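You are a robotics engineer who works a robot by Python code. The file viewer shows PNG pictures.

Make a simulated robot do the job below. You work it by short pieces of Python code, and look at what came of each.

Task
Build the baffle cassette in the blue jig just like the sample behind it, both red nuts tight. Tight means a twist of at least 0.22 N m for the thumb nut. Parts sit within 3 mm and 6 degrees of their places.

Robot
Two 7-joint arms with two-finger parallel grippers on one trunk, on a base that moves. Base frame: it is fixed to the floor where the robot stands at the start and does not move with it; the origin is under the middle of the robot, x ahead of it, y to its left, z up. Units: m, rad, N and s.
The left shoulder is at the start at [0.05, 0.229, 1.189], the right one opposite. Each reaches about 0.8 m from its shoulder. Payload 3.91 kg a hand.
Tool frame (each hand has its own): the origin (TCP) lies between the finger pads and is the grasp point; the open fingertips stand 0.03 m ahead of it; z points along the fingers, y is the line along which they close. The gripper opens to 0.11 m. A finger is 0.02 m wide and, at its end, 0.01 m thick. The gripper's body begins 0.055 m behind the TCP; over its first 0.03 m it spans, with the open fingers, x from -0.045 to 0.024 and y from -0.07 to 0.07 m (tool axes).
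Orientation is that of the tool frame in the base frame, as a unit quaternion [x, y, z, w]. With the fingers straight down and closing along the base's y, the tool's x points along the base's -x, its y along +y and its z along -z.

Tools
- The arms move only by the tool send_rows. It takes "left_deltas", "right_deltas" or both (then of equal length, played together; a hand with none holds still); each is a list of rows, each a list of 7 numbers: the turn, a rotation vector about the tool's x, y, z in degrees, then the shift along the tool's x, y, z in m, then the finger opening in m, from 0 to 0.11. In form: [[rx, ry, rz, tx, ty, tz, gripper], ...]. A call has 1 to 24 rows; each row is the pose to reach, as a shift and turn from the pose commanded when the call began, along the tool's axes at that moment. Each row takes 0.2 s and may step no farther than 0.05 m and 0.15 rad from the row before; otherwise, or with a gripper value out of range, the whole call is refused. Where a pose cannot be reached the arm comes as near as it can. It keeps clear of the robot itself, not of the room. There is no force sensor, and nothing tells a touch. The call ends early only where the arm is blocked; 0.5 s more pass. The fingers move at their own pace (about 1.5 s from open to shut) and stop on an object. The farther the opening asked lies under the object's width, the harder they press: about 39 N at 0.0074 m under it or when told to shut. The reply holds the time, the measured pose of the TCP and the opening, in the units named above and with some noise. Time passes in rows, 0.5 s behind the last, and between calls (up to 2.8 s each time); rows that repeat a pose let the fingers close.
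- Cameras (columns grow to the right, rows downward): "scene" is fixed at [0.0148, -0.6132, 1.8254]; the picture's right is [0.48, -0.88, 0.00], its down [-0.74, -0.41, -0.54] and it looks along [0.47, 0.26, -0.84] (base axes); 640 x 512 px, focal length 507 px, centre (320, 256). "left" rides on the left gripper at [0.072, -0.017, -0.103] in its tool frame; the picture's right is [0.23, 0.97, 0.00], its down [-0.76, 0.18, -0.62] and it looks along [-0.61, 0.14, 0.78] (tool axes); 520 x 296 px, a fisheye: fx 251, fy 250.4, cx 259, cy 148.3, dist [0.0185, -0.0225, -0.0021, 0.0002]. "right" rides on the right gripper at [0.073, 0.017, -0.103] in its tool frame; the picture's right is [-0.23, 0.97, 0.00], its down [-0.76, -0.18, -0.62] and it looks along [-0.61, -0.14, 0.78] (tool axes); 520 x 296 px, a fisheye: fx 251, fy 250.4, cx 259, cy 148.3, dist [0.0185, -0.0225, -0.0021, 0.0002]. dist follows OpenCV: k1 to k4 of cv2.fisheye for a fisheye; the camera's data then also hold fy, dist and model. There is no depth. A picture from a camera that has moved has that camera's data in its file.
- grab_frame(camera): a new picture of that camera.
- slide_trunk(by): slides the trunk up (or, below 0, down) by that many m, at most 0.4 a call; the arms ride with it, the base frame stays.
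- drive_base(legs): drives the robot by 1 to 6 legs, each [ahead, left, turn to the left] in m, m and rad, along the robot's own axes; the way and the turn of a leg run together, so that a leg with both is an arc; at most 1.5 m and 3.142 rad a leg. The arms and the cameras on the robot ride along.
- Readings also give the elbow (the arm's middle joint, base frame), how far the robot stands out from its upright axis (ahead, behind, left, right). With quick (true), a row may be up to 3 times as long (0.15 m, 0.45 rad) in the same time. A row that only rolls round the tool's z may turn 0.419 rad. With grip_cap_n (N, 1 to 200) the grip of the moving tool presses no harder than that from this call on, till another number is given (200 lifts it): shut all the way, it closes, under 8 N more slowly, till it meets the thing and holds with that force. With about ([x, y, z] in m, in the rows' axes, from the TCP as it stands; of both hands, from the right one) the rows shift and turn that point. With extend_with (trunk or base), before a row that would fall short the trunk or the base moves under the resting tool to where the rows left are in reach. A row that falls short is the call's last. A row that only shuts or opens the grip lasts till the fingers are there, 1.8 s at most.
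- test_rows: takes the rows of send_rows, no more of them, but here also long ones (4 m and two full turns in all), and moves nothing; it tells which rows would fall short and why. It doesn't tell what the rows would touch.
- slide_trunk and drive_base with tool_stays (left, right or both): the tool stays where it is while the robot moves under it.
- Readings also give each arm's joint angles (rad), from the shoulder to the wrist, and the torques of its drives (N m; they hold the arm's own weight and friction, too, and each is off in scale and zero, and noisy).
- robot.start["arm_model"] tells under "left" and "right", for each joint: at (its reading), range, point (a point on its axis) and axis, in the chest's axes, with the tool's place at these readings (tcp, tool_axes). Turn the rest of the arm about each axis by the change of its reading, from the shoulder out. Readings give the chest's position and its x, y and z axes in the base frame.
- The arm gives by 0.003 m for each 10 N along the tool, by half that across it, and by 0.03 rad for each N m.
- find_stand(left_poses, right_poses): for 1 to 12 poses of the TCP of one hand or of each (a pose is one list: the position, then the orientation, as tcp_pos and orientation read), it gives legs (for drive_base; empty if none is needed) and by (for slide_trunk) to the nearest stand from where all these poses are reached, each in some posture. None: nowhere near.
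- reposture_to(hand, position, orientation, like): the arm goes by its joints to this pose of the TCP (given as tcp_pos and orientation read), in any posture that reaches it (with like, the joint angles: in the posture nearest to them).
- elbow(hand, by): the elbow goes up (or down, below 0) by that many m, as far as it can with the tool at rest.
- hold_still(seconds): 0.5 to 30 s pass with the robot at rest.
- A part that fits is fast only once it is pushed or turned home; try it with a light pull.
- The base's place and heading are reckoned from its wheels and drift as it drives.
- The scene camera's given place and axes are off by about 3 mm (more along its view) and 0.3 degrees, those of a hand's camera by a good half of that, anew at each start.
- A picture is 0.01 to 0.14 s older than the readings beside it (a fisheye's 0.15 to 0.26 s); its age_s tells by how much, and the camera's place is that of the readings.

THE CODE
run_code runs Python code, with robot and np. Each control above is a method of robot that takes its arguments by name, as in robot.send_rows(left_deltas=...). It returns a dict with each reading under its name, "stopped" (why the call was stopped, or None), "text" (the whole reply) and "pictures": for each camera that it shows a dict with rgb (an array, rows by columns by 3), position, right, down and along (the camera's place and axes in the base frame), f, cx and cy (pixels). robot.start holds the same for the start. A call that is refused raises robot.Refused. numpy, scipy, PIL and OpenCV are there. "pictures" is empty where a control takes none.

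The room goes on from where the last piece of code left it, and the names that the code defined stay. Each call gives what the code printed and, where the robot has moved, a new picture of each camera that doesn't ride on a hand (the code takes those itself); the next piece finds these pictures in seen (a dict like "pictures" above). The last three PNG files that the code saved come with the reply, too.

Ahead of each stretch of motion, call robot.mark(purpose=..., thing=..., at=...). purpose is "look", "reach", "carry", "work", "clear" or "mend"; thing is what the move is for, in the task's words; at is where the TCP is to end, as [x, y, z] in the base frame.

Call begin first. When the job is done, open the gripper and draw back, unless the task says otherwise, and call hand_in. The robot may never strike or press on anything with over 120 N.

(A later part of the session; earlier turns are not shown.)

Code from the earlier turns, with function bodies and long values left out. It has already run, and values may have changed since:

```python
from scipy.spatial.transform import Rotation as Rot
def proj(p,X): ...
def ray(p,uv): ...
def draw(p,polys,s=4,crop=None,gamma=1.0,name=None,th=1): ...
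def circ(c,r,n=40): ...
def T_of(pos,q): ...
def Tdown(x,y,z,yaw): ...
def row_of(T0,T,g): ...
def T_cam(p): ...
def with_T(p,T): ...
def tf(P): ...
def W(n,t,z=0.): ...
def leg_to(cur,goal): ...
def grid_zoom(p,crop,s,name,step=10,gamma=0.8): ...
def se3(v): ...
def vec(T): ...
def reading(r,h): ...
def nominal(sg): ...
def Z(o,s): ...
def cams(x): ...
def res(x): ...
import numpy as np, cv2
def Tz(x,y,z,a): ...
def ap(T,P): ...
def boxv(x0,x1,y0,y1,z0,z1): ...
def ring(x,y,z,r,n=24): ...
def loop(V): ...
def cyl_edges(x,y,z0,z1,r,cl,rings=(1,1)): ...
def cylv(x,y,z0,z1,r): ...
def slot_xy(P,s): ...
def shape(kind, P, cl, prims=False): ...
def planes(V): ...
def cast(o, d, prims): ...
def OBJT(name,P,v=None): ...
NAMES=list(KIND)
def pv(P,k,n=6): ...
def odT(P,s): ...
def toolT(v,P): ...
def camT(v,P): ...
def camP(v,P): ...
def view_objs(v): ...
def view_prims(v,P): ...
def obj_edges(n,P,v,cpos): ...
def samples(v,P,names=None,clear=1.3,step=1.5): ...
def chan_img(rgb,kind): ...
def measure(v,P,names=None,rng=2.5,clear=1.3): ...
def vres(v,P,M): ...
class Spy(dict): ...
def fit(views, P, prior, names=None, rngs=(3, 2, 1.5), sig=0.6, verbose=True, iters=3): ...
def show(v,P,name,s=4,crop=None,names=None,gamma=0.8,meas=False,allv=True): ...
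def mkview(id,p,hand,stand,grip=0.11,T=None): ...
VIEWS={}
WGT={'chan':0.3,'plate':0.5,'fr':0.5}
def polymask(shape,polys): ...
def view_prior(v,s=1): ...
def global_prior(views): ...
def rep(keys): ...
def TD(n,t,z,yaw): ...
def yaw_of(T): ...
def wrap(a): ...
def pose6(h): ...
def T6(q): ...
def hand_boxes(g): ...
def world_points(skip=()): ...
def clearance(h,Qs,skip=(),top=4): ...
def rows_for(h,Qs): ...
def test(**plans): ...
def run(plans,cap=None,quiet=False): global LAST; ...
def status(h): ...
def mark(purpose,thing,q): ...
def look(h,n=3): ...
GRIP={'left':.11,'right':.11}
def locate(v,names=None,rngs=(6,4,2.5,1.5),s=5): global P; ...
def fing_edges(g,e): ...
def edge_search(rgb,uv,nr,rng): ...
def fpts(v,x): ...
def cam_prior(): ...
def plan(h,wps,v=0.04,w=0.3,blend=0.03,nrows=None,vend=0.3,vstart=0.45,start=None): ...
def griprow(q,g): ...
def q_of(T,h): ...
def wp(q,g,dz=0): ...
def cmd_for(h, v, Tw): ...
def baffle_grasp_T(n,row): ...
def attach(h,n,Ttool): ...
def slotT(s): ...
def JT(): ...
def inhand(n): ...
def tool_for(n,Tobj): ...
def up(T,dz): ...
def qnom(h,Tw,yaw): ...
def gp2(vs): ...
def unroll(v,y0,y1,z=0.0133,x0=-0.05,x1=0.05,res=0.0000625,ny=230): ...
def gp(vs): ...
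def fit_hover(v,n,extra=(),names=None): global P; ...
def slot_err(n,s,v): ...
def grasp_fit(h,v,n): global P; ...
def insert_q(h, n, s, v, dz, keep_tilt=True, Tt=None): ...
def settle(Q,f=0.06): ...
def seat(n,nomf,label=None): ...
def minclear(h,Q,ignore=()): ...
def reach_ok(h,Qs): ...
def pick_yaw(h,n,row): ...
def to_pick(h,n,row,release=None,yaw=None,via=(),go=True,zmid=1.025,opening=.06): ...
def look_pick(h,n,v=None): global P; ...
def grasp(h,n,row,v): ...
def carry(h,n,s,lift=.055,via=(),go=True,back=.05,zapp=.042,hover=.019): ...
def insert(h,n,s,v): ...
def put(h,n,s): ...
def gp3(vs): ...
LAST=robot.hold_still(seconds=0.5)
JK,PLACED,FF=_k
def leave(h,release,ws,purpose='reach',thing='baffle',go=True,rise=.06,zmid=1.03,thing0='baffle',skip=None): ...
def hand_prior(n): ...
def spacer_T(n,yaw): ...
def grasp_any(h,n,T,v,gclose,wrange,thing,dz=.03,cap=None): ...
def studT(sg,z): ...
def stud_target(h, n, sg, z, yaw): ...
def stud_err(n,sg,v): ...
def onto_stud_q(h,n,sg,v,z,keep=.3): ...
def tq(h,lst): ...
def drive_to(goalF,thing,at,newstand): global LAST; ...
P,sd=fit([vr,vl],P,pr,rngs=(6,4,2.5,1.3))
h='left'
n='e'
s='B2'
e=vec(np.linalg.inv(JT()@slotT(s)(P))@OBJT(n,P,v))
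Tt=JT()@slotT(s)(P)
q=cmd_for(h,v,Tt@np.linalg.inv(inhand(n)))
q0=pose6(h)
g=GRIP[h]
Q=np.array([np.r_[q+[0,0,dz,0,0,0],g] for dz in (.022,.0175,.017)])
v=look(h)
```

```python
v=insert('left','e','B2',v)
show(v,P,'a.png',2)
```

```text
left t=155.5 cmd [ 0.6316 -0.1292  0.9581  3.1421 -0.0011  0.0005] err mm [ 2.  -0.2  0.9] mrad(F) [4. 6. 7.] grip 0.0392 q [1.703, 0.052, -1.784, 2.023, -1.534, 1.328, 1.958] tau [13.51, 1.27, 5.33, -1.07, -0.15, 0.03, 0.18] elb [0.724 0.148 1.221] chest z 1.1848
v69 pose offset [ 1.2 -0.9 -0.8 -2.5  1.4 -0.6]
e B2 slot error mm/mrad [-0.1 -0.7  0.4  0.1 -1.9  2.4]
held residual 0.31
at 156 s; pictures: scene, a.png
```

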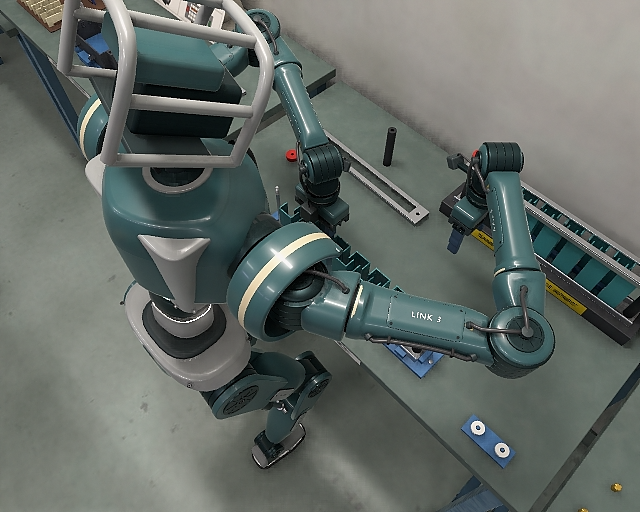

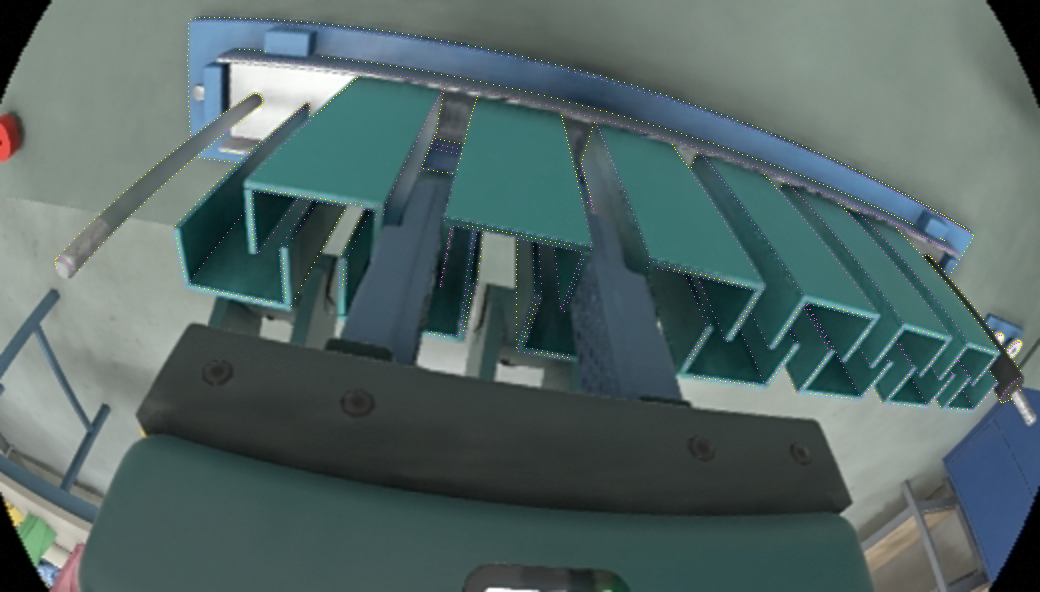

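```python
put('left','e','B2')
q=qnom('left',up(spacer_T('s2',np.pi),.045),np.pi)
ws=[(q[0],q[1],1.025,q[3],.045),wp(q,.045)]
Q=leave('left',.045,ws,thing='spacer',go=False,zmid=1.025);print(np.round(Q,3))
leave('left',.045,ws,thing='spacer',zmid=1.025)
v=look_pick('left','s2');show(v,P,'a.png',2)
```

```text
leave 14 rows [('finger', 'a', 1.4, 0), ('finger', 'l', 4.7, 0), ('finger', 'm', 6.9, 0)]
[[ 0.632 -0.129  0.975  3.142 -0.001  0.001  0.045]
 [ 0.635 -0.128  1.013  3.142 -0.001  0.001  0.045]
 [ 0.668 -0.118  1.025  3.142 -0.001  0.     0.045]
 [ 0.705 -0.107  1.025  3.142 -0.001  0.     0.045]
 [ 0.741 -0.097  1.025  3.142 -0.001  0.     0.045]
 [ 0.778 -0.086  1.025  3.142 -0.001  0.     0.045]
 [ 0.814 -0.075  1.025  3.142 -0.001  0.     0.045]
 [ 0.851 -0.064  1.025  3.142 -0.     0.     0.045]
 [ 0.887 -0.053  1.025  3.141 -0.     0.     0.045]
 [ 0.924 -0.042  1.025  3.141 -0.     0.     0.045]
 [ 0.96  -0.031  1.023  3.141 -0.     0.     0.045]
 [ 0.973 -0.027  1.003  3.141  0.     0.     0.045]
 [ 0.973 -0.027  0.992  3.141  0.     0.     0.045]
 [ 0.973 -0.027  0.992  3.141  0.     0.     0.045]]
leave 14 rows [('finger', 'a', 1.4, 0), ('finger', 'l', 4.7, 0), ('finger', 'm', 6.9, 0)]
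left t=159.1 cmd [ 0.973  -0.0275  0.9918  3.1413  0.      0.    ] err mm [ 1.3  1.5 -0.5] mrad(F) [4. 3. 8.] grip 0.0452 q [1.616, 0.044, -1.707, 0.717, -1.44, 1.518, 0.675] tau [22.54, 1.24, 4.88, -0.88, -0.14, -0.05, 0.23] elb [0.727 0.144 1.196] chest z 1.1848
v70 view [-1.3 -0.6 -2.1 -2.5 -4.1  0.1] s2 moved [-0.6  1.1  0. ] pts 118 med 0.12
at 159 s; pictures: scene, a.png
```

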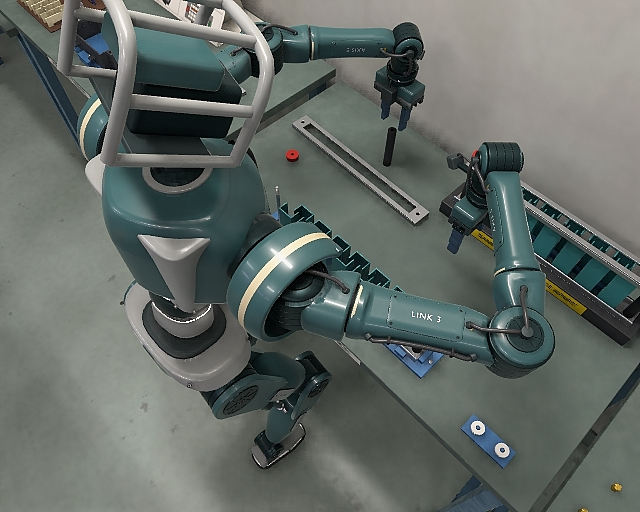

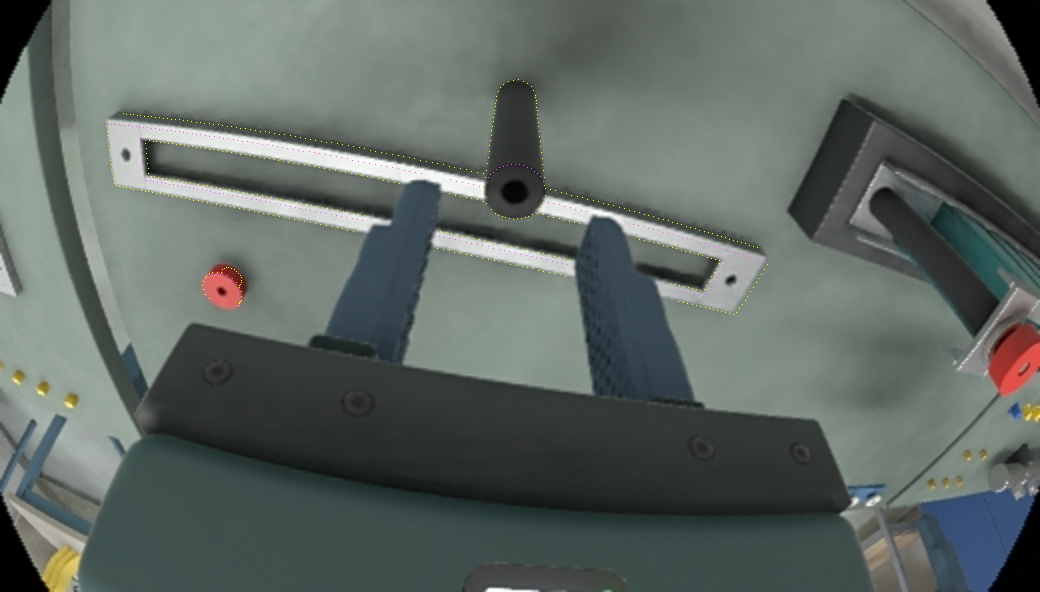

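```python
v=grasp_any('left','s2',spacer_T('s2',np.pi),v,.0165,(.019,.023),'spacer')
show(v,P,'a.png',3,(130,0,390,200))
h='left';n='s2';g=GRIP[h];q0=pose6(h)
Tt=tool_for(n,stud_target(h,n,1,P['sZ']+.008,np.pi));q=qnom(h,Tt,np.pi)+np.array([-.002,.0005,-.0013,0,0,0])
ws=[(q0[0],q0[1],q0[2]+.06,q0[3],g),(q[0]+.13,q[1],q[2]+.035,q[3],g,q[4],q[5]),wp(q,g,.035),wp(q,g)]
Q=settle(plan(h,ws,blend=.025));print(np.round(Q,3),minclear(h,Q));reach_ok(h,Q)
```

```text
grasp [ -0.8  -0.8 -47.4  -6.6  -0.2  -3.3] [('finger', 's2', 11.0, 1), ('body', 's2', 60.6, 2), ('finger', 'fr', 87.7, 2)]
left t=161.2 cmd [ 0.9722 -0.0283  0.9444  3.1346 -0.0002 -0.0033] err mm [ 0.9  0.2 -0.4] mrad(F) [0. 3. 6.] grip 0.0214 q [1.538, 0.035, -1.731, 0.705, -1.47, 1.442, 0.665] tau [22.39, 0.92, 4.79, -1.07, -0.08, 0.01, 0.15] elb [0.726 0.139 1.172] chest z 1.1847
v71 view [-0.9 -1.1 -0.  -1.   0.1 -0. ] moved [ 0.2 -0.3  0. ] in tool [  0.1  -0.6 125.2] axis [   -0.8     1.5 -1000. ] x [1000.   -1.   -1.]
[[ 0.972 -0.028  0.961  3.135 -0.    -0.002  0.016]
 [ 0.968 -0.028  0.999  3.135 -0.    -0.     0.016]
 [ 0.941 -0.024  1.024  3.136 -0.     0.     0.016]
 [ 0.909 -0.02   1.045  3.137 -0.     0.     0.016]
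 [ 0.877 -0.015  1.065  3.137 -0.001  0.     0.016]
 [ 0.846 -0.011  1.085  3.138 -0.001  0.     0.016]
 [ 0.814 -0.006  1.106  3.139 -0.001  0.001  0.016]
 [ 0.782 -0.002  1.126  3.14  -0.001  0.001  0.016]
 [ 0.748  0.001  1.142  3.141 -0.001  0.001  0.016]
 [ 0.71   0.002  1.144  3.141 -0.001  0.001  0.016]
 [ 0.672  0.002  1.144  3.141 -0.001  0.001  0.016]
 [ 0.635  0.002  1.142  3.141 -0.001  0.001  0.016]
 [ 0.623  0.002  1.121  3.141 -0.001  0.001  0.016]
 [ 0.623  0.002  1.11   3.141 -0.001  0.001  0.016]
 [ 0.623  0.002  1.109  3.141 -0.001  0.001  0.016]] [('held', 'studs', 6.7, 14), ('held', 'c', 37.5, 14), ('held', 'fr', 40.9, 0)]
at 161 s; pictures: scene, a.png
```

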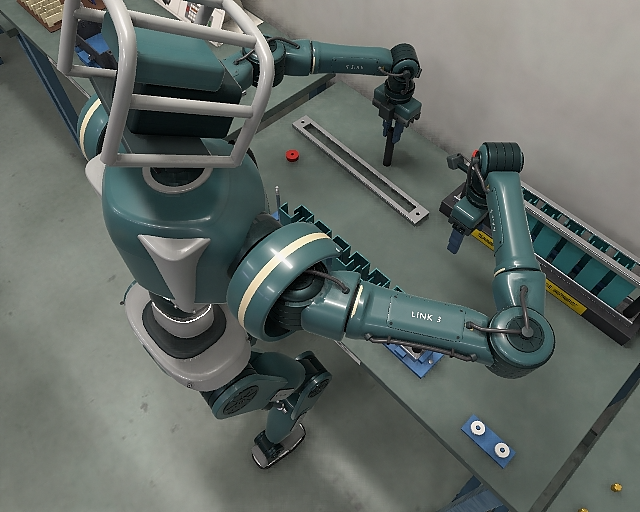

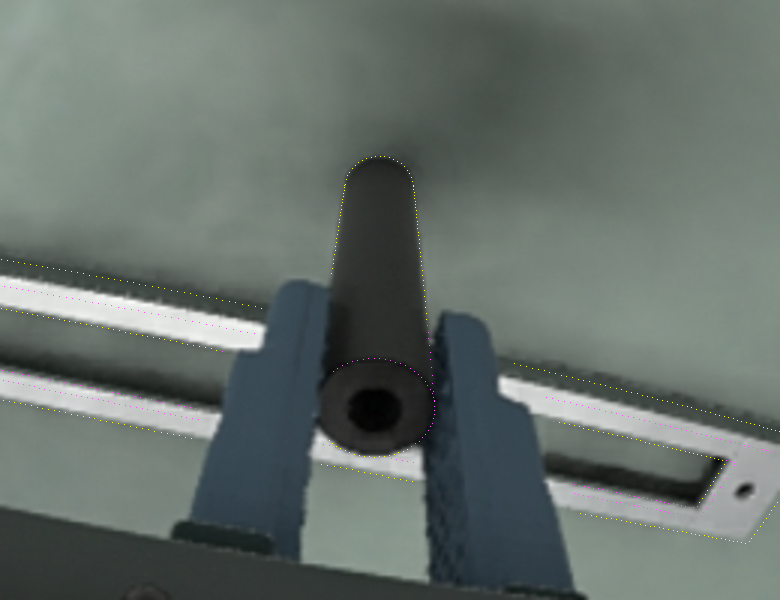

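```python
Q=np.r_[Q[:-4],[Q[-4]+[-.003,0,0,0,0,0,0]],[Q[-1]+[0,0,.016,0,0,0,0]],[Q[-1]+[0,0,.005,0,0,0,0]],[Q[-1]+[0,0,.0005,0,0,0,0]],Q[-1:]]
reach_ok(h,Q);mark('carry','spacer',q);run({h:Q})
v=look(h);fit_hover(v,'s2');T=stud_err('s2',1,v)
print(np.round((toolT(v,P)[:3,3]-v['cmd'][:3,3])*1e3,1))
show(v,P,'a.png',2);show(v,P,'b.png',10,(215,10,305,90))
```

```text
left t=164.5 cmd [ 0.6234  0.002   1.1092  3.1412 -0.0015  0.0008] err mm [ 0.6 -1.2  0.8] mrad(F) [3. 2. 8.] grip 0.0214 q [2.014, 0.564, -1.513, 2.316, -1.093, 1.531, 1.763] tau [12.27, 0.55, 5.32, -2.6, -0.07, 0.01, 0.19] elb [0.664 0.3   1.302] chest z 1.1852
v72 view [ 1.1 -0.3 -2.9 -1.4 -4.3  0.7] in hand [-0.   0.  -0.   0.3  0.1  0. ]
s2 on stud: xy mm [ 0.05 -0.81] bottom z 168.5 (stud top 158.2) axis mrad [ 7.1 -1.7]
[ 2.3 -2.9  3.6]
at 165 s; pictures: scene, a.png, b.png
```

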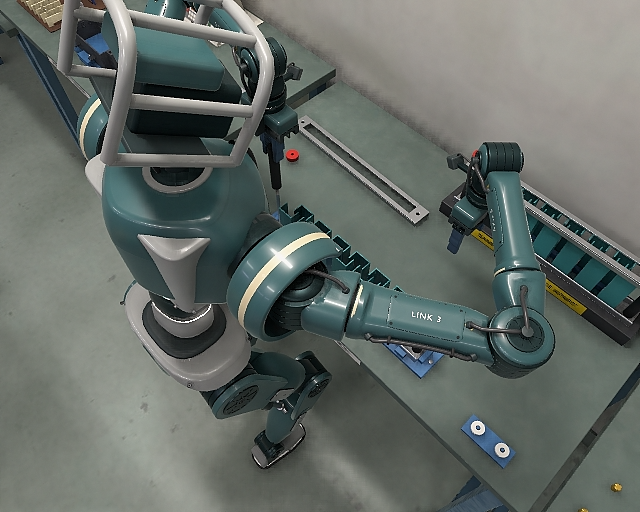

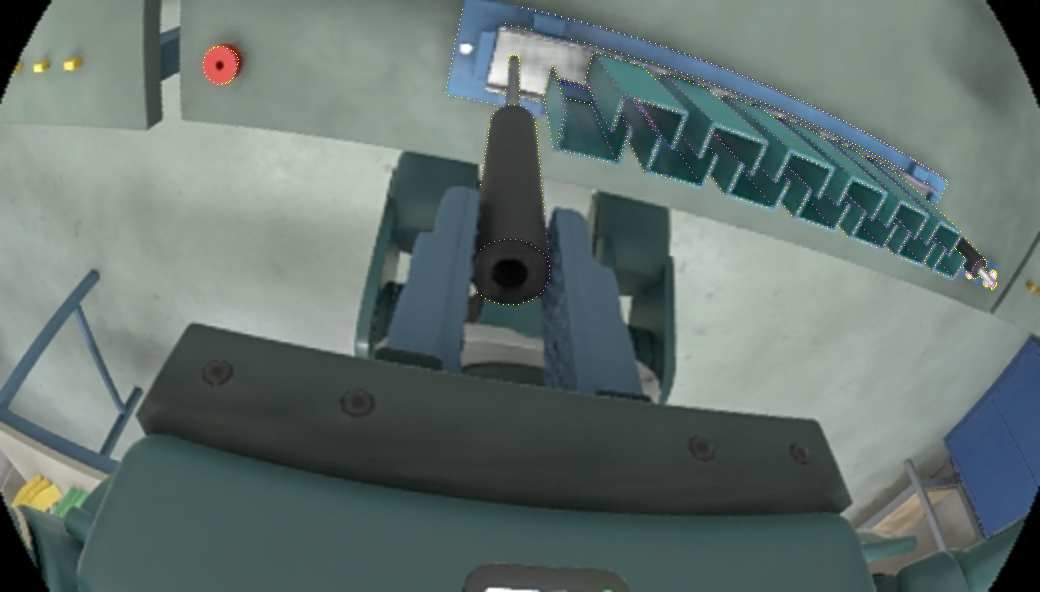

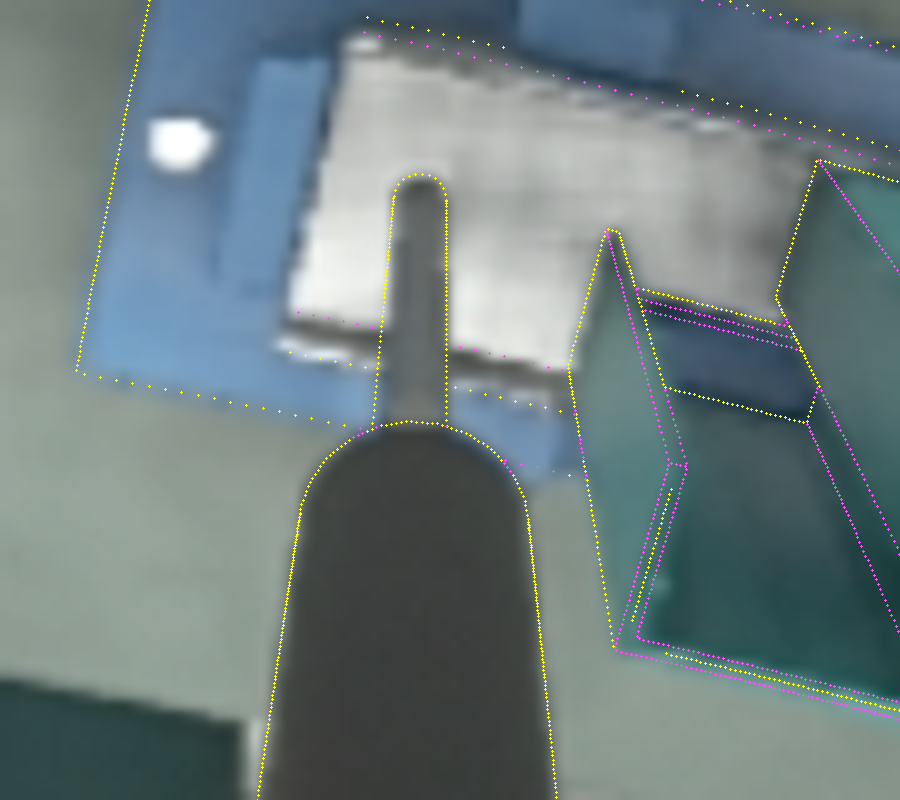

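```python
q=onto_stud_q(h,'s2',1,v,P['sZ']-.008);q[1]-=.0005;print(np.round((q-pose6(h))*1e3,1))
t0=LAST['left_joint torques']
Q=np.array([np.r_[q+[0,0,dz,0,0,0],GRIP[h]] for dz in (.012,.006,.0005,0)])
reach_ok(h,Q);mark('carry','spacer',q);run({h:Q})
v=look(h);fit_hover(v,'s2');T=stud_err('s2',1,v)
print(np.round((toolT(v,P)[:3,3]-v['cmd'][:3,3])*1e3,1))
show(v,P,'b.png',5,(190,0,340,170))
```

```text
[ -0.7   0.5 -18.3   0.   -1.2  -4.9]
left t=165.5 cmd [ 0.6228  0.0024  1.0909  3.1413 -0.0027 -0.0042] err mm [ 0.6 -1.4  0.9] mrad(F) [-3.  1.  8.] grip 0.0214 q [1.983, 0.567, -1.546, 2.349, -1.154, 1.497, 1.782] tau [12.09, 0.52, 5.09, -2.52, -0.05, 0.01, 0.21] elb [0.666 0.3   1.294] chest z 1.1852
v73 view [ 1.6  0.  -1.  -0.2 -3.  -1. ] in hand [-0.   0.  -0.   0.2 -0.4  0.1]
s2 on stud: xy mm [ 0.14 -1.01] bottom z 149.0 (stud top 158.2) axis mrad [0.6 3.7]
[ 2.2 -2.8  2.4]
at 166 s; pictures: scene, b.png
```

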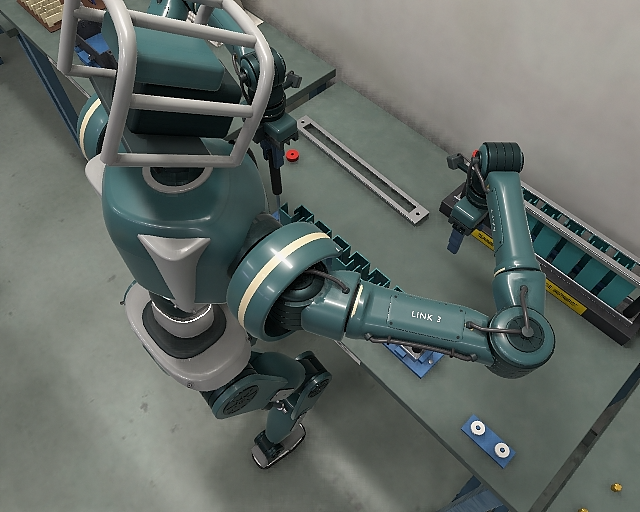

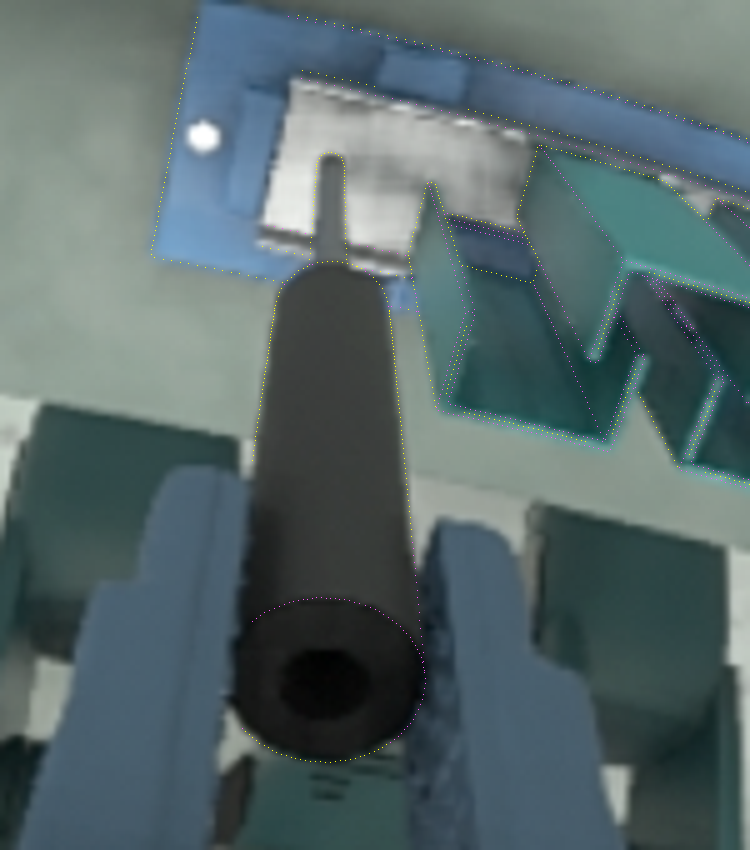

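```python
q=onto_stud_q(h,'s2',1,v,P['cZ']+.0005,keep=.6);q[1]-=.0003;print(np.round((q-pose6(h))*1e3,1))
Q=settle(plan(h,[wp(q,GRIP[h])],v=.028));print(np.round(Q,4));print(minclear(h,Q,[('held','studs'),('held','chan')]));print(minclear(h,griprow(Q,.027),[('held','studs'),('held','chan')]))
reach_ok(h,Q);mark('carry','spacer',q);run({h:Q})
v=look(h);fit_hover(v,'s2');T=stud_err('s2',1,v)
print(np.round((toolT(v,P)[:3,3]-v['cmd'][:3,3])*1e3,1))
show(v,P,'b.png',3,(130,0,420,200))
```

```text
[  -0.2    0.5 -134.7    0.     1.5   -0.2]
[[ 0.6228  0.0025  1.0798  3.1413 -0.0026 -0.0042  0.0165]
 [ 0.6227  0.0026  1.0551  3.1413 -0.0023 -0.0042  0.0165]
 [ 0.6227  0.0026  1.0304  3.1413 -0.002  -0.0043  0.0165]
 [ 0.6227  0.0027  1.0057  3.1413 -0.0018 -0.0043  0.0165]
 [ 0.6226  0.0028  0.9809  3.1413 -0.0015 -0.0044  0.0165]
 [ 0.6226  0.0029  0.9636  3.1413 -0.0013 -0.0044  0.0165]
 [ 0.6226  0.0029  0.9567  3.1413 -0.0012 -0.0044  0.0165]
 [ 0.6226  0.0029  0.9562  3.1413 -0.0012 -0.0044  0.0165]]
[('held', 'stops', 1.8, 7), ('finger', 'studs', 4.3, 7), ('finger', 'c', 4.7, 7)]
[('held', 'stops', 1.8, 0), ('finger', 'c', 2.2, 0), ('finger', 'studs', 5.6, 0)]
left t=167.3 cmd [ 0.6226  0.0029  0.9562  3.1413 -0.0012 -0.0044] err mm [ 0.1 -1.   2.3] mrad(F) [ 0. -2.  8.] grip 0.0214 q [1.728, 0.504, -1.866, 2.405, -1.646, 1.325, 1.897] tau [11.23, 0.93, 4.65, -0.53, -0.14, 0.05, 0.15] elb [0.691 0.285 1.222] chest z 1.1862
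v74 view [ 2.  -0.3 -0.6 -2.   0.5 -1.7] in hand [ 0.  -0.   0.  -0.  -1.   0.1]
s2 on stud: xy mm [0.59 0.61] bottom z 15.2 (stud top 158.2) axis mrad [-5.9 -0.5]
[ 2.  -2.3  3.3]
at 167 s; pictures: scene, b.png
```

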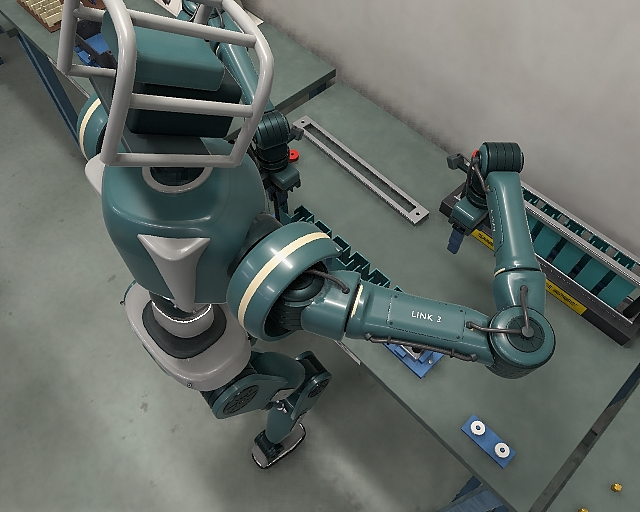

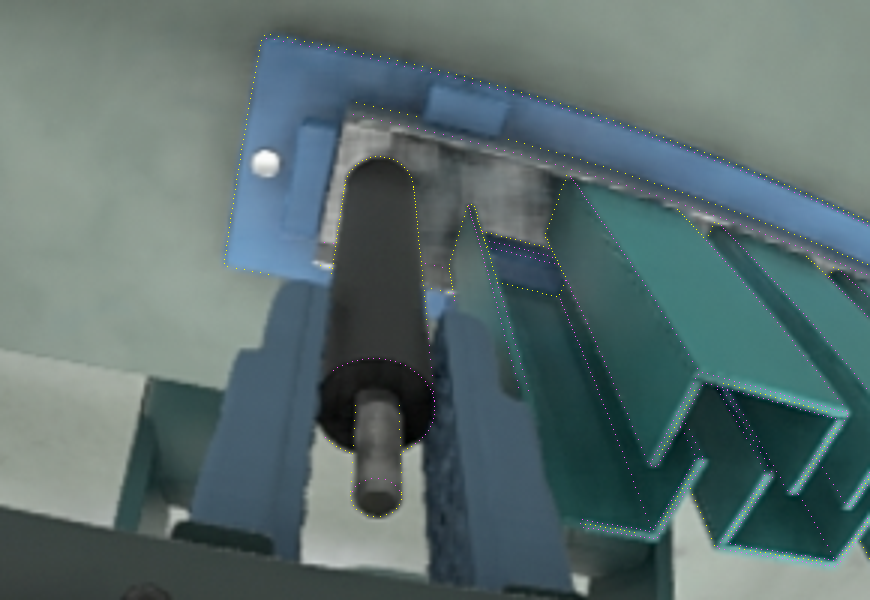

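```python
_shape0=shape if '_shape0' not in globals() else _shape0
_samples0=samples if '_samples0' not in globals() else _samples0
_chan0=chan_img if '_chan0' not in globals() else _chan0
P.update(fW=.050,fL=.462,fH=.015,fw=.027,fl=.397,fT=.003,fhY=.215,fhR=.0047)
def shape(kind,P,cl,prims=False):
    if kind=='frame' and not prims:
        w,l,h,a,b=P['fW']/2,P['fL']/2,P['fH'],P['fw']/2,P['fl']/2
        o=loop(np.array([[-w,-l,h],[w,-l,h],[w,l,h],[-w,l,h]]));i=loop(np.array([[-a,b,h],[a,b,h],[a,-b,h],[-a,-b,h]]))
        return np.concatenate([o,i]+[loop(ring(0,s*P['fhY'],h,P['fhR'],16)[::-1]) for s in(1,-1)])
    return _shape0(kind,P,cl,prims)
def chan_img(rgb,kind):
    if kind=='frame': return rgb[...,0].astype(float)
    return _chan0(rgb,kind)
def samples(v,P,names=None,clear=1.3,step=1.5):
    out=_samples0(v,P,names,clear,step)
    if 'fr' in out:
        s=out['fr'];c=camP(v,P);o=c['position'];T=OBJT('fr',P,v);Ee=obj_edges('fr',P,v,o);d=(Ee[:,1]-Ee[:,0])[s['ei']]
        X=Ee[s['ei'],0]+s['fr'][:,None]*d;ow=np.cross(d,T[:3,2]);ow/=np.linalg.norm(ow,axis=1,keepdims=True)
        sg=np.sign(((proj(c,X+ow*5e-4)-s['uv'])*s['nr']).sum(1));s['nr']=s['nr']*sg[:,None]
        pr=view_prims(v,P);dist=np.linalg.norm(X-o,axis=1);good=np.ones(len(X),bool);k=NAMES.index('fr')
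        for u in(-2.5,2.5):
            t,a,_=cast(o,ray(c,s['uv']+u*s['nr']),pr);good&=~((a!=k)&(a>=0)&(t<dist+.002))
        L=np.linalg.norm(d,axis=1);good&=(s['ei']>=8)|((s['fr']*L>.002)&((1-s['fr'])*L>.002))
        s['good']=good
    return out
WGT['fr']=1
cand=[]
for k,x in VIEWS.items():
    if x['hand'] and not x['where'].get('fr'):
        s=samples(x,P,['fr']).get('fr')
        if s is not None: cand.append((k,x['hand'][0],x['stand'],int(s['good'].sum()),int((s['good']&(s['ei']>=8)).sum())))
print(cand)
for i,k in enumerate(('v70','v60','v65')): show(VIEWS[k],P,'abc'[i]+'.png',3,(40,40,420,180),names=['fr'],meas=False)
```

```text
[('L1', 'l', 1, 353, 16), ('R1', 'r', 1, 30, 0), ('v3', 'l', 1, 430, 16), ('v4', 'r', 1, 369, 0), ('v5', 'r', 1, 67, 0), ('v21', 'r', 1, 0, 0), ('v22', 'r', 1, 2, 0), ('v25', 'r', 1, 429, 16), ('v26', 'l', 1, 430, 16), ('v27', 'l', 1, 202, 0), ('v30', 'l', 1, 571, 16), ('v31', 'l', 1, 530, 0), ('v34', 'l', 1, 390, 16), ('v35', 'l', 1, 411, 16), ('v44', 'r', 1, 425, 16), ('v45', 'r', 1, 292, 16), ('v48', 'r', 1, 183, 16), ('v49', 'r', 1, 145, 0), ('v53', 'r', 2, 232, 16), ('v54', 'l', 2, 599, 16), ('v55', 'r', 2, 174, 16), ('v59', 'r', 2, 534, 16), ('v60', 'r', 2, 443, 32), ('v65', 'l', 2, 527, 16), ('v66', 'l', 2, 443, 0), ('v70', 'l', 2, 669, 32), ('v71', 'l', 2, 661, 32)]
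at 167 s; pictures: a.png, b.png, c.png
```

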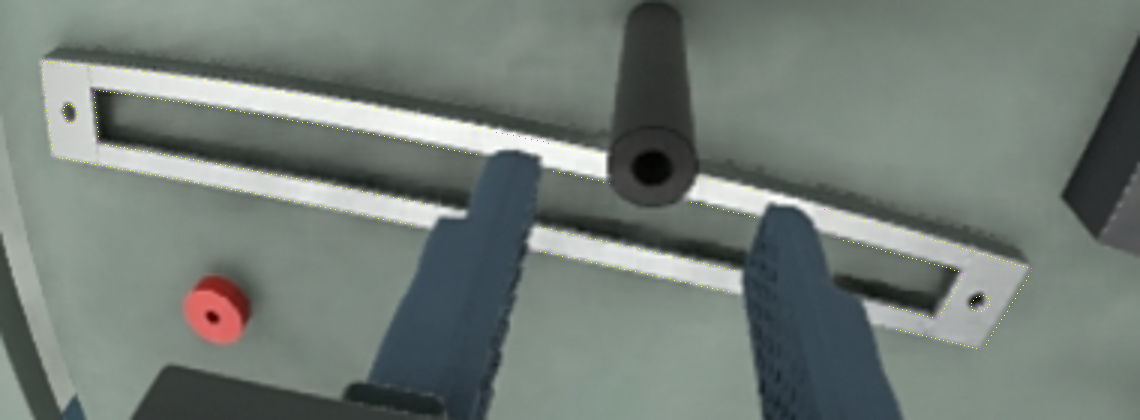

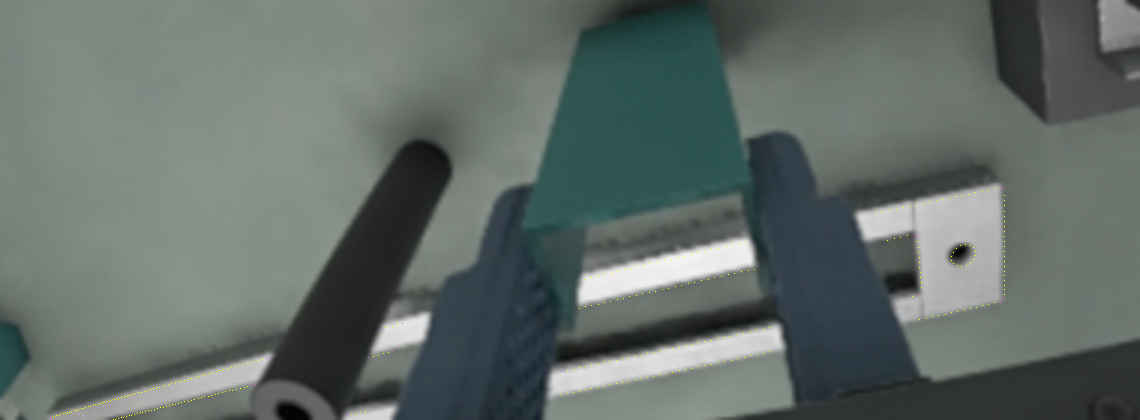

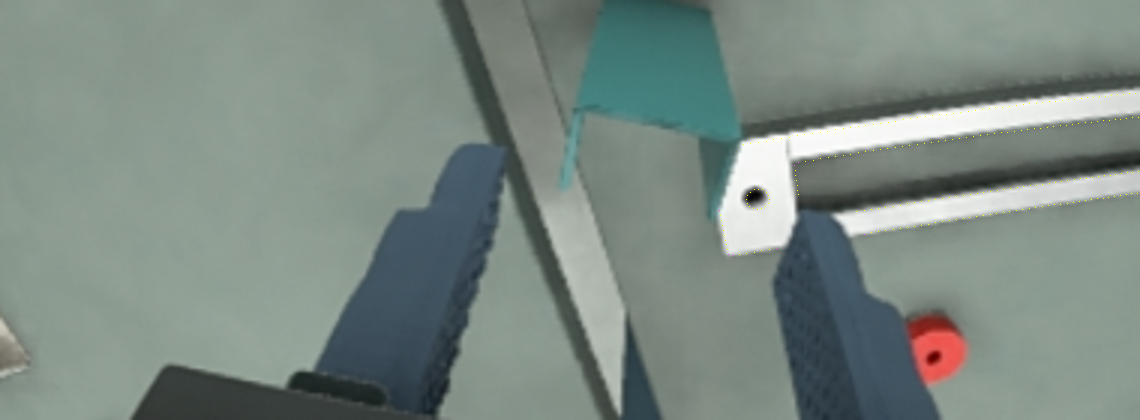

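```python
ks=['v25','v26','v30','v31','v34','v35','v44','v45','v53','v54','v55','v59','v60','v65','v66','v70','v71']
vs=[VIEWS[k] for k in ks]
pr={}
for x in vs: pr.update({x['id']+'_%d'%i:(0,(0.0012 if i<3 else 0.002)) for i in range(6)})
pr.update({'fW':(.05,.002),'fL':(.462,.003),'fH':(.015,.003),'fw':(.027,.003),'fl':(.397,.003),'fhY':(.215,.002),'fhR':(.0047,.001),'frx':(.898,.003),'fry':(.012,.003),'fra':(-.026,.01),'bias_leftframe':(0,.3),'bias_rightframe':(0,.3)})
for k in ('e','l','m','s2','n2'): pr.update({k+'x':(P[k+'x'],.001),k+'y':(P[k+'y'],.001)})
import time;t=time.time()
P2,sd=fit(vs,P,pr,None,rngs=(3,2,1.3));print(time.time()-t)
for k in pr:
    if k[0]!='v': print(k,round(P2[k],5),'+-',round(sd[k],5),'(was %.4f)'%P.get(k,0))
for x in vs: print(x['id'],np.round(pv(P2,x['id']+'_')*1e3,1),'%.2f'%np.median(abs(vres(x,P2,measure(x,P2,['fr'],1.3)))))
show(VIEWS['v60'],P2,'a.png',10,(300,85,390,160),names=['fr']);show(VIEWS['v70'],P2,'b.png',10,(45,45,135,110),names=['fr']);show(VIEWS['v65'],P2,'c.png',10,(270,70,360,135),names=['fr'])
```

```text
v25 948 med|r| 0.11; v26 928 med|r| 0.12; v30 1627 med|r| 0.14; v31 1419 med|r| 0.14; v34 1166 med|r| 0.17; v35 1058 med|r| 0.20; v44 993 med|r| 0.11; v45 715 med|r| 0.10; v53 901 med|r| 0.20; v54 1130 med|r| 0.12; v55 308 med|r| 0.16; v59 854 med|r| 0.09; v60 867 med|r| 0.09; v65 877 med|r| 0.12; v66 762 med|r| 0.14; v70 819 med|r| 0.12; v71 771 med|r| 0.11; 
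16.98798155784607
fW 0.05076 +- 0.00013 (was 0.0500)
fL 0.46104 +- 0.00021 (was 0.4620)
fH 0.01485 +- 7e-05 (was 0.0150)
fw 0.02857 +- 0.00013 (was 0.0270)
fl 0.39828 +- 0.00022 (was 0.3970)
fhY 0.21484 +- 0.00011 (was 0.2150)
fhR 0.00483 +- 8e-05 (was 0.0047)
frx 0.89865 +- 8e-05 (was 0.8975)
fry 0.01446 +- 8e-05 (was 0.0130)
fra -0.02415 +- 0.00028 (was -0.0247)
bias_leftframe 0.24335 +- 0.03967 (was 0.0000)
bias_rightframe 0.27229 +- 0.04112 (was 0.0000)
ex 0.97745 +- 0.00015 (was 0.9775)
ey 0.25397 +- 0.00015 (was 0.2537)
lx 0.98675 +- 9e-05 (was 0.9871)
ly -0.11596 +- 0.00012 (was -0.1171)
mx 0.97888 +- 0.00011 (was 0.9781)
my -0.20323 +- 0.00014 (was -0.2039)
s2x 0.97214 +- 0.0001 (was 0.9718)
s2y -0.02796 +- 0.00011 (was -0.0276)
n2x 0.80013 +- 9e-05 (was 0.8008)
n2y 0.15664 +- 8e-05 (was 0.1569)
v25 [-1.4  0.3 -0.3  2.4 -0.3 -0.6] 0.07
v26 [ 1.2 -1.7  0.2 -1.3 -1.9 -1.3] 0.15
v30 [-0.3  1.  -1.1 -2.5 -0.3 -2.6] 0.14
v31 [-1.4  1.   0.2 -2.7  0.7 -1.9] 0.14
v34 [-1.6 -1.1 -3.1 -3.3 -2.9  0.7] 0.15
v35 [-1.  -0.3  0.  -0.8 -2.7 -0.3] 0.18
v44 [-1.1  1.1  0.2  1.7  0.6 -0.2] 0.07
v45 [-0.1  1.1  0.1 -0.1 -1.  -1. ] 0.06
v53 [-2.  -0.2  1.2 -1.1 -0.8 -0.8] 0.18
v54 [ 0.7  1.7  0.6 -0.4 -0.2 -1.3] 0.10
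v55 [-0.5  1.5 -0.   0.1 -0.2 -0.7] 0.12
v59 [ 0.5  0.4  0.6 -0.8 -1.4 -0.1] 0.08
v60 [-0.2  0.1 -0.3  0.8 -0.7 -0.2] 0.09
v65 [-0.1  0.5 -0.6 -0.8  1.2 -0.8] 0.11
v66 [ 1.   1.7 -0.6 -0.2  0.2 -0.8] 0.12
v70 [-0.7 -0.4 -2.8 -3.5 -3.7  0. ] 0.11
v71 [-0.6 -0.8  0.  -0.  -0.   0.6] 0.11
at 167 s; pictures: a.png, b.png, c.png
```

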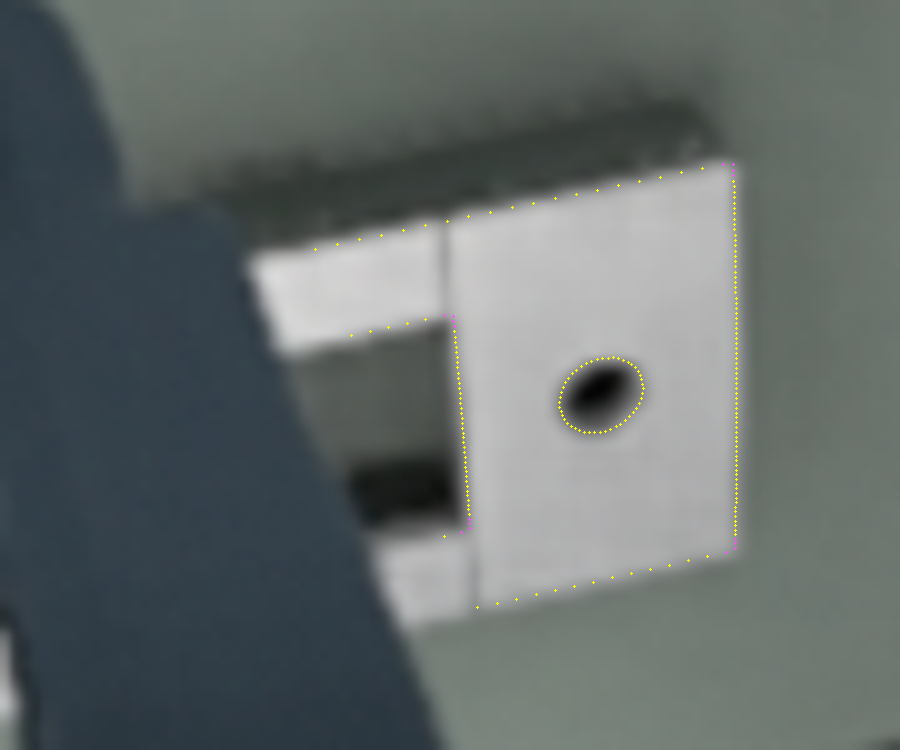

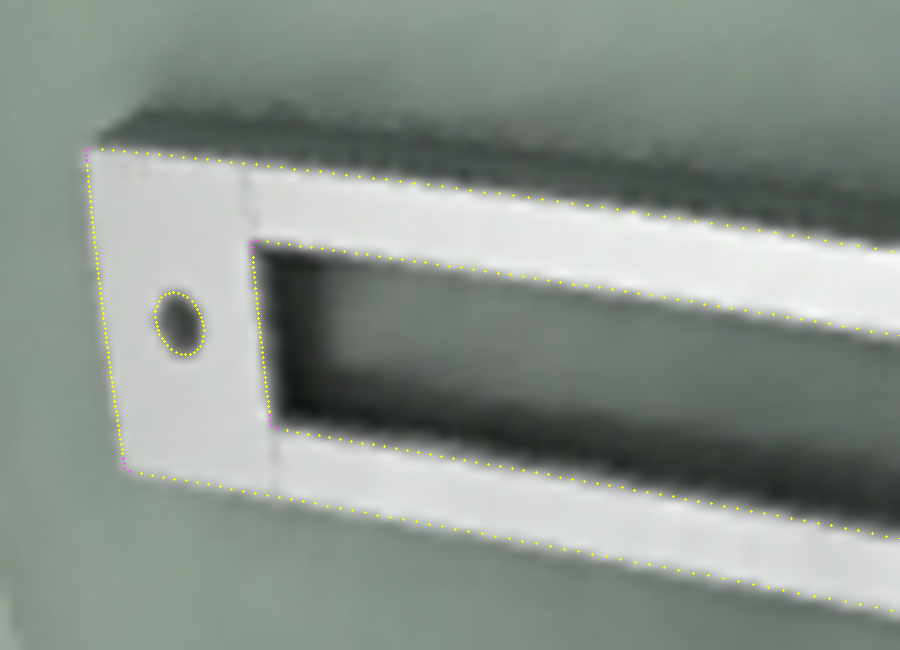

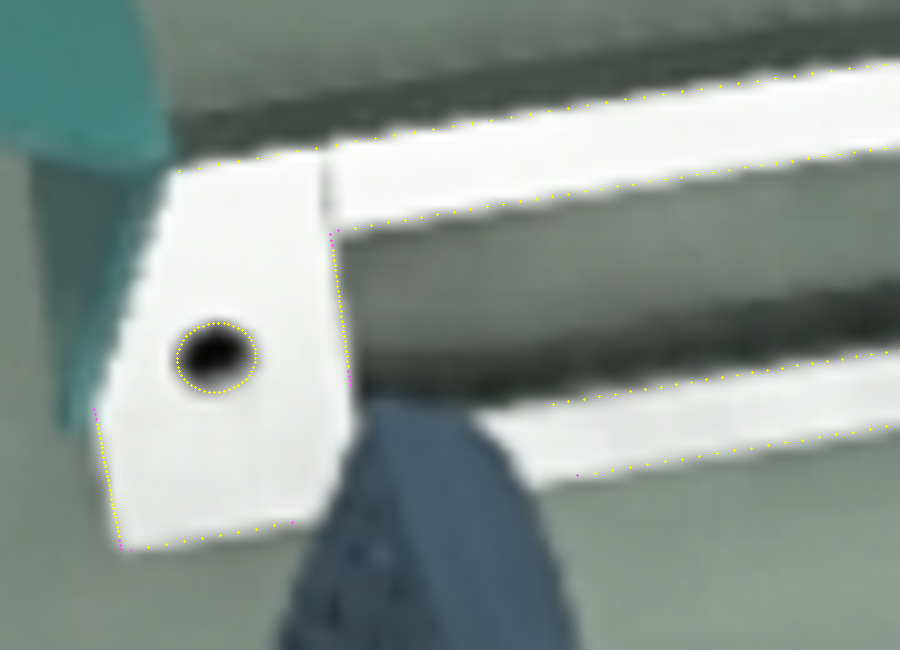

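```python
P=P2
seat('s2',studT(1,lambda P:P['cZ']),'studL')
FD=.032;SG={'left':1,'right':-1}
def frame_grasp_T(h,Tf=None):
    Tf=Tz(P['frx'],P['fry'],P['zt'],P['fra']) if Tf is None else Tf
    return Tf@TD(0,SG[h]*(P['fhY']-FD),.0318,SG[h]*np.pi/2)
qL=qnom('left',up(frame_grasp_T('left'),.045),np.pi/2);qR=qnom('right',up(frame_grasp_T('right'),.045),-np.pi/2)
print(qL,qR)
q0=np.r_[pose6('left'),GRIP['left']];pre=griprow(q0,.027)
QL=settle(plan('left',[(q0[0],q0[1],1.04,q0[3],.027,q0[4],q0[5]),(q0[0]+.05,q0[1]+.035,1.04,q0[3]-.3,.027),(qL[0],qL[1],.96,qL[3]+.05,.072),wp(qL,.072,.025),wp(qL,.072)],start=pre[-1],blend=.03))
QR=settle(plan('right',[(.845,-.20,1.02,qR[3],.07),(qR[0],qR[1],.96,qR[3],.07),wp(qR,.07)],blend=.03,nrows=len(QL)-4))
print(np.round(QL,3),minclear('left',QL,[('finger','s2')]));print(np.round(QR,3),minclear('right',QR))
reach_ok('left',QL);reach_ok('right',QR)
for h,q in(('left',qL),('right',qR)):
    qe=qnom(h,frame_grasp_T(h,JT()@Tz(0,0,.122,0)),SG[h]*np.pi/2)
    Qt=np.array([np.r_[q-[0,0,.045,0,0,0],.07],np.r_[q+[0,0,.13,0,0,0],.07],np.r_[qe+[0,0,.06,0,0,0],.07],np.r_[qe,.07]])
    print(h,np.round(qe,3),minclear(h,Qt[:2],['fr']),robot.test_rows(**{h+'_deltas':rows_for(h,Qt)})['text'][:300])
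```

```text
[0.9038 0.1985 0.8959 1.5463 0.     0.    ] [ 0.8949 -0.167   0.8959 -1.5953  0.      0.    ]
[[ 0.623  0.003  0.973  3.141 -0.001 -0.004  0.027]
 [ 0.623  0.003  1.011  3.141 -0.001 -0.004  0.027]
 [ 0.637  0.013  1.038  3.052 -0.001 -0.003  0.027]
 [ 0.661  0.03   1.039  2.913 -0.    -0.001  0.027]
 [ 0.685  0.047  1.035  2.775 -0.    -0.     0.027]
 [ 0.711  0.064  1.027  2.636  0.     0.     0.072]
 [ 0.736  0.082  1.018  2.498  0.     0.     0.072]
 [ 0.762  0.1    1.009  2.359  0.     0.     0.072]
 [ 0.788  0.118  1.     2.221  0.     0.     0.072]
 [ 0.814  0.136  0.991  2.082  0.     0.     0.072]
 [ 0.839  0.154  0.982  1.944  0.     0.     0.072]
 [ 0.865  0.172  0.973  1.805  0.     0.     0.072]
 [ 0.89   0.189  0.963  1.667  0.     0.     0.072]
 [ 0.904  0.199  0.934  1.563  0.     0.     0.072]
 [ 0.904  0.199  0.907  1.546  0.     0.     0.072]
 [ 0.904  0.199  0.897  1.546  0.     0.     0.072]
 [ 0.904  0.199  0.896  1.546  0.     0.     0.072]] [('finger', 'studs', 3.6, 0), ('finger', 'c', 6.6, 0), ('finger', 'fr', 33.4, 16)]
[[ 0.803 -0.358  1.029 -1.573  0.     0.     0.07 ]
 [ 0.81  -0.331  1.028 -1.576  0.     0.     0.07 ]
 [ 0.817 -0.304  1.026 -1.58   0.     0.     0.07 ]
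 [ 0.824 -0.278  1.025 -1.584  0.     0.     0.07 ]
 [ 0.832 -0.251  1.023 -1.588  0.     0.     0.07 ]
 [ 0.839 -0.224  1.021 -1.592  0.     0.     0.07 ]
 [ 0.85  -0.201  1.013 -1.595  0.     0.     0.07 ]
 [ 0.866 -0.186  0.995 -1.595  0.     0.     0.07 ]
 [ 0.882 -0.176  0.975 -1.595  0.     0.     0.07 ]
 [ 0.892 -0.169  0.951 -1.595  0.     0.     0.07 ]
 [ 0.895 -0.167  0.924 -1.595  0.     0.     0.07 ]
 [ 0.895 -0.167  0.904 -1.595  0.     0.     0.07 ]
 [ 0.895 -0.167  0.896 -1.595  0.     0.     0.07 ]
 [ 0.895 -0.167  0.896 -1.595  0.     0.     0.07 ]] [('body', 'sample', 28.9, 9), ('finger', 'fr', 33.2, 13), ('finger', 'sample', 52.8, 13)]
left [ 0.626 -0.03   0.973  1.574  0.     0.   ] [('finger', 'n2', 22.0, 0), ('body', 'studs', 25.7, 0), ('body', 's2', 30.0, 0)] every row is in reach
right [ 0.627 -0.396  0.973 -1.568  0.     0.   ] [('body', 'sample', 26.9, 0), ('finger', 'sample', 47.9, 0), ('cam', 'sample', 86.5, 0)] every row is in reach
at 167 s; pictures: scene
```

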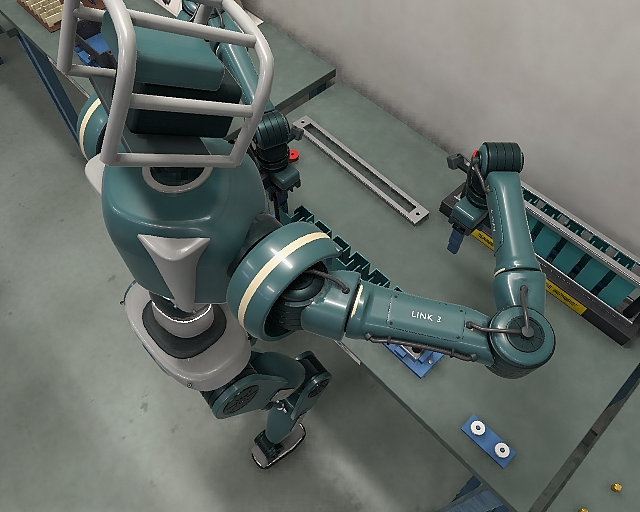

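```python
mark('clear','spacer',q0);run({'left':pre},quiet=True)
mark('reach','top frame',qL);run({'left':QL,'right':QR})
vL=look('left');vR=look('right')
for x in (vL,vR):
    locate(x,None,(5,3,2,1.3),3);print(np.round((toolT(x,P)[:3,3]-x['cmd'][:3,3])*1e3,1))
show(vL,P,'a.png',2);show(vR,P,'b.png',2)
```

```text
left t=171.5 cmd [0.9038 0.1985 0.8959 1.5463 0.     0.    ] err mm [ 0.4  0.5 -0.4] mrad(F) [-2.  1.  9.] grip 0.0724 q [1.508, 0.756, -1.796, 1.36, -1.559, 1.299, -0.977] tau [18.76, 1.84, 6.05, -0.47, -0.13, -0.03, 0.23] elb [0.652 0.349 1.167] chest z 1.1862
right t=171.5 cmd [ 0.8949 -0.167   0.8959 -1.5953  0.      0.    ] err mm [-0.9  0.7 -0.3] mrad(F) [6. 1. 4.] grip 0.0702 q [1.367, 0.361, -1.573, 1.307, -1.733, 1.447, -0.595] tau [16.34, -0.08, 5.08, 1.13, 0.04, -0.05, 0.02] elb [ 0.709 -0.399  1.128] chest z 1.1862
v75 pose offset [-0.4 -0.  -3.6 -4.4 -0.3 -2.5]
[-0.3 -0.6  3.1]
v76 pose offset [ 0.6 -0.4 -0.   2.5 -0.6  0.5]
[-1.9  0.4 -0.4]
at 172 s; pictures: scene, a.png, b.png
```

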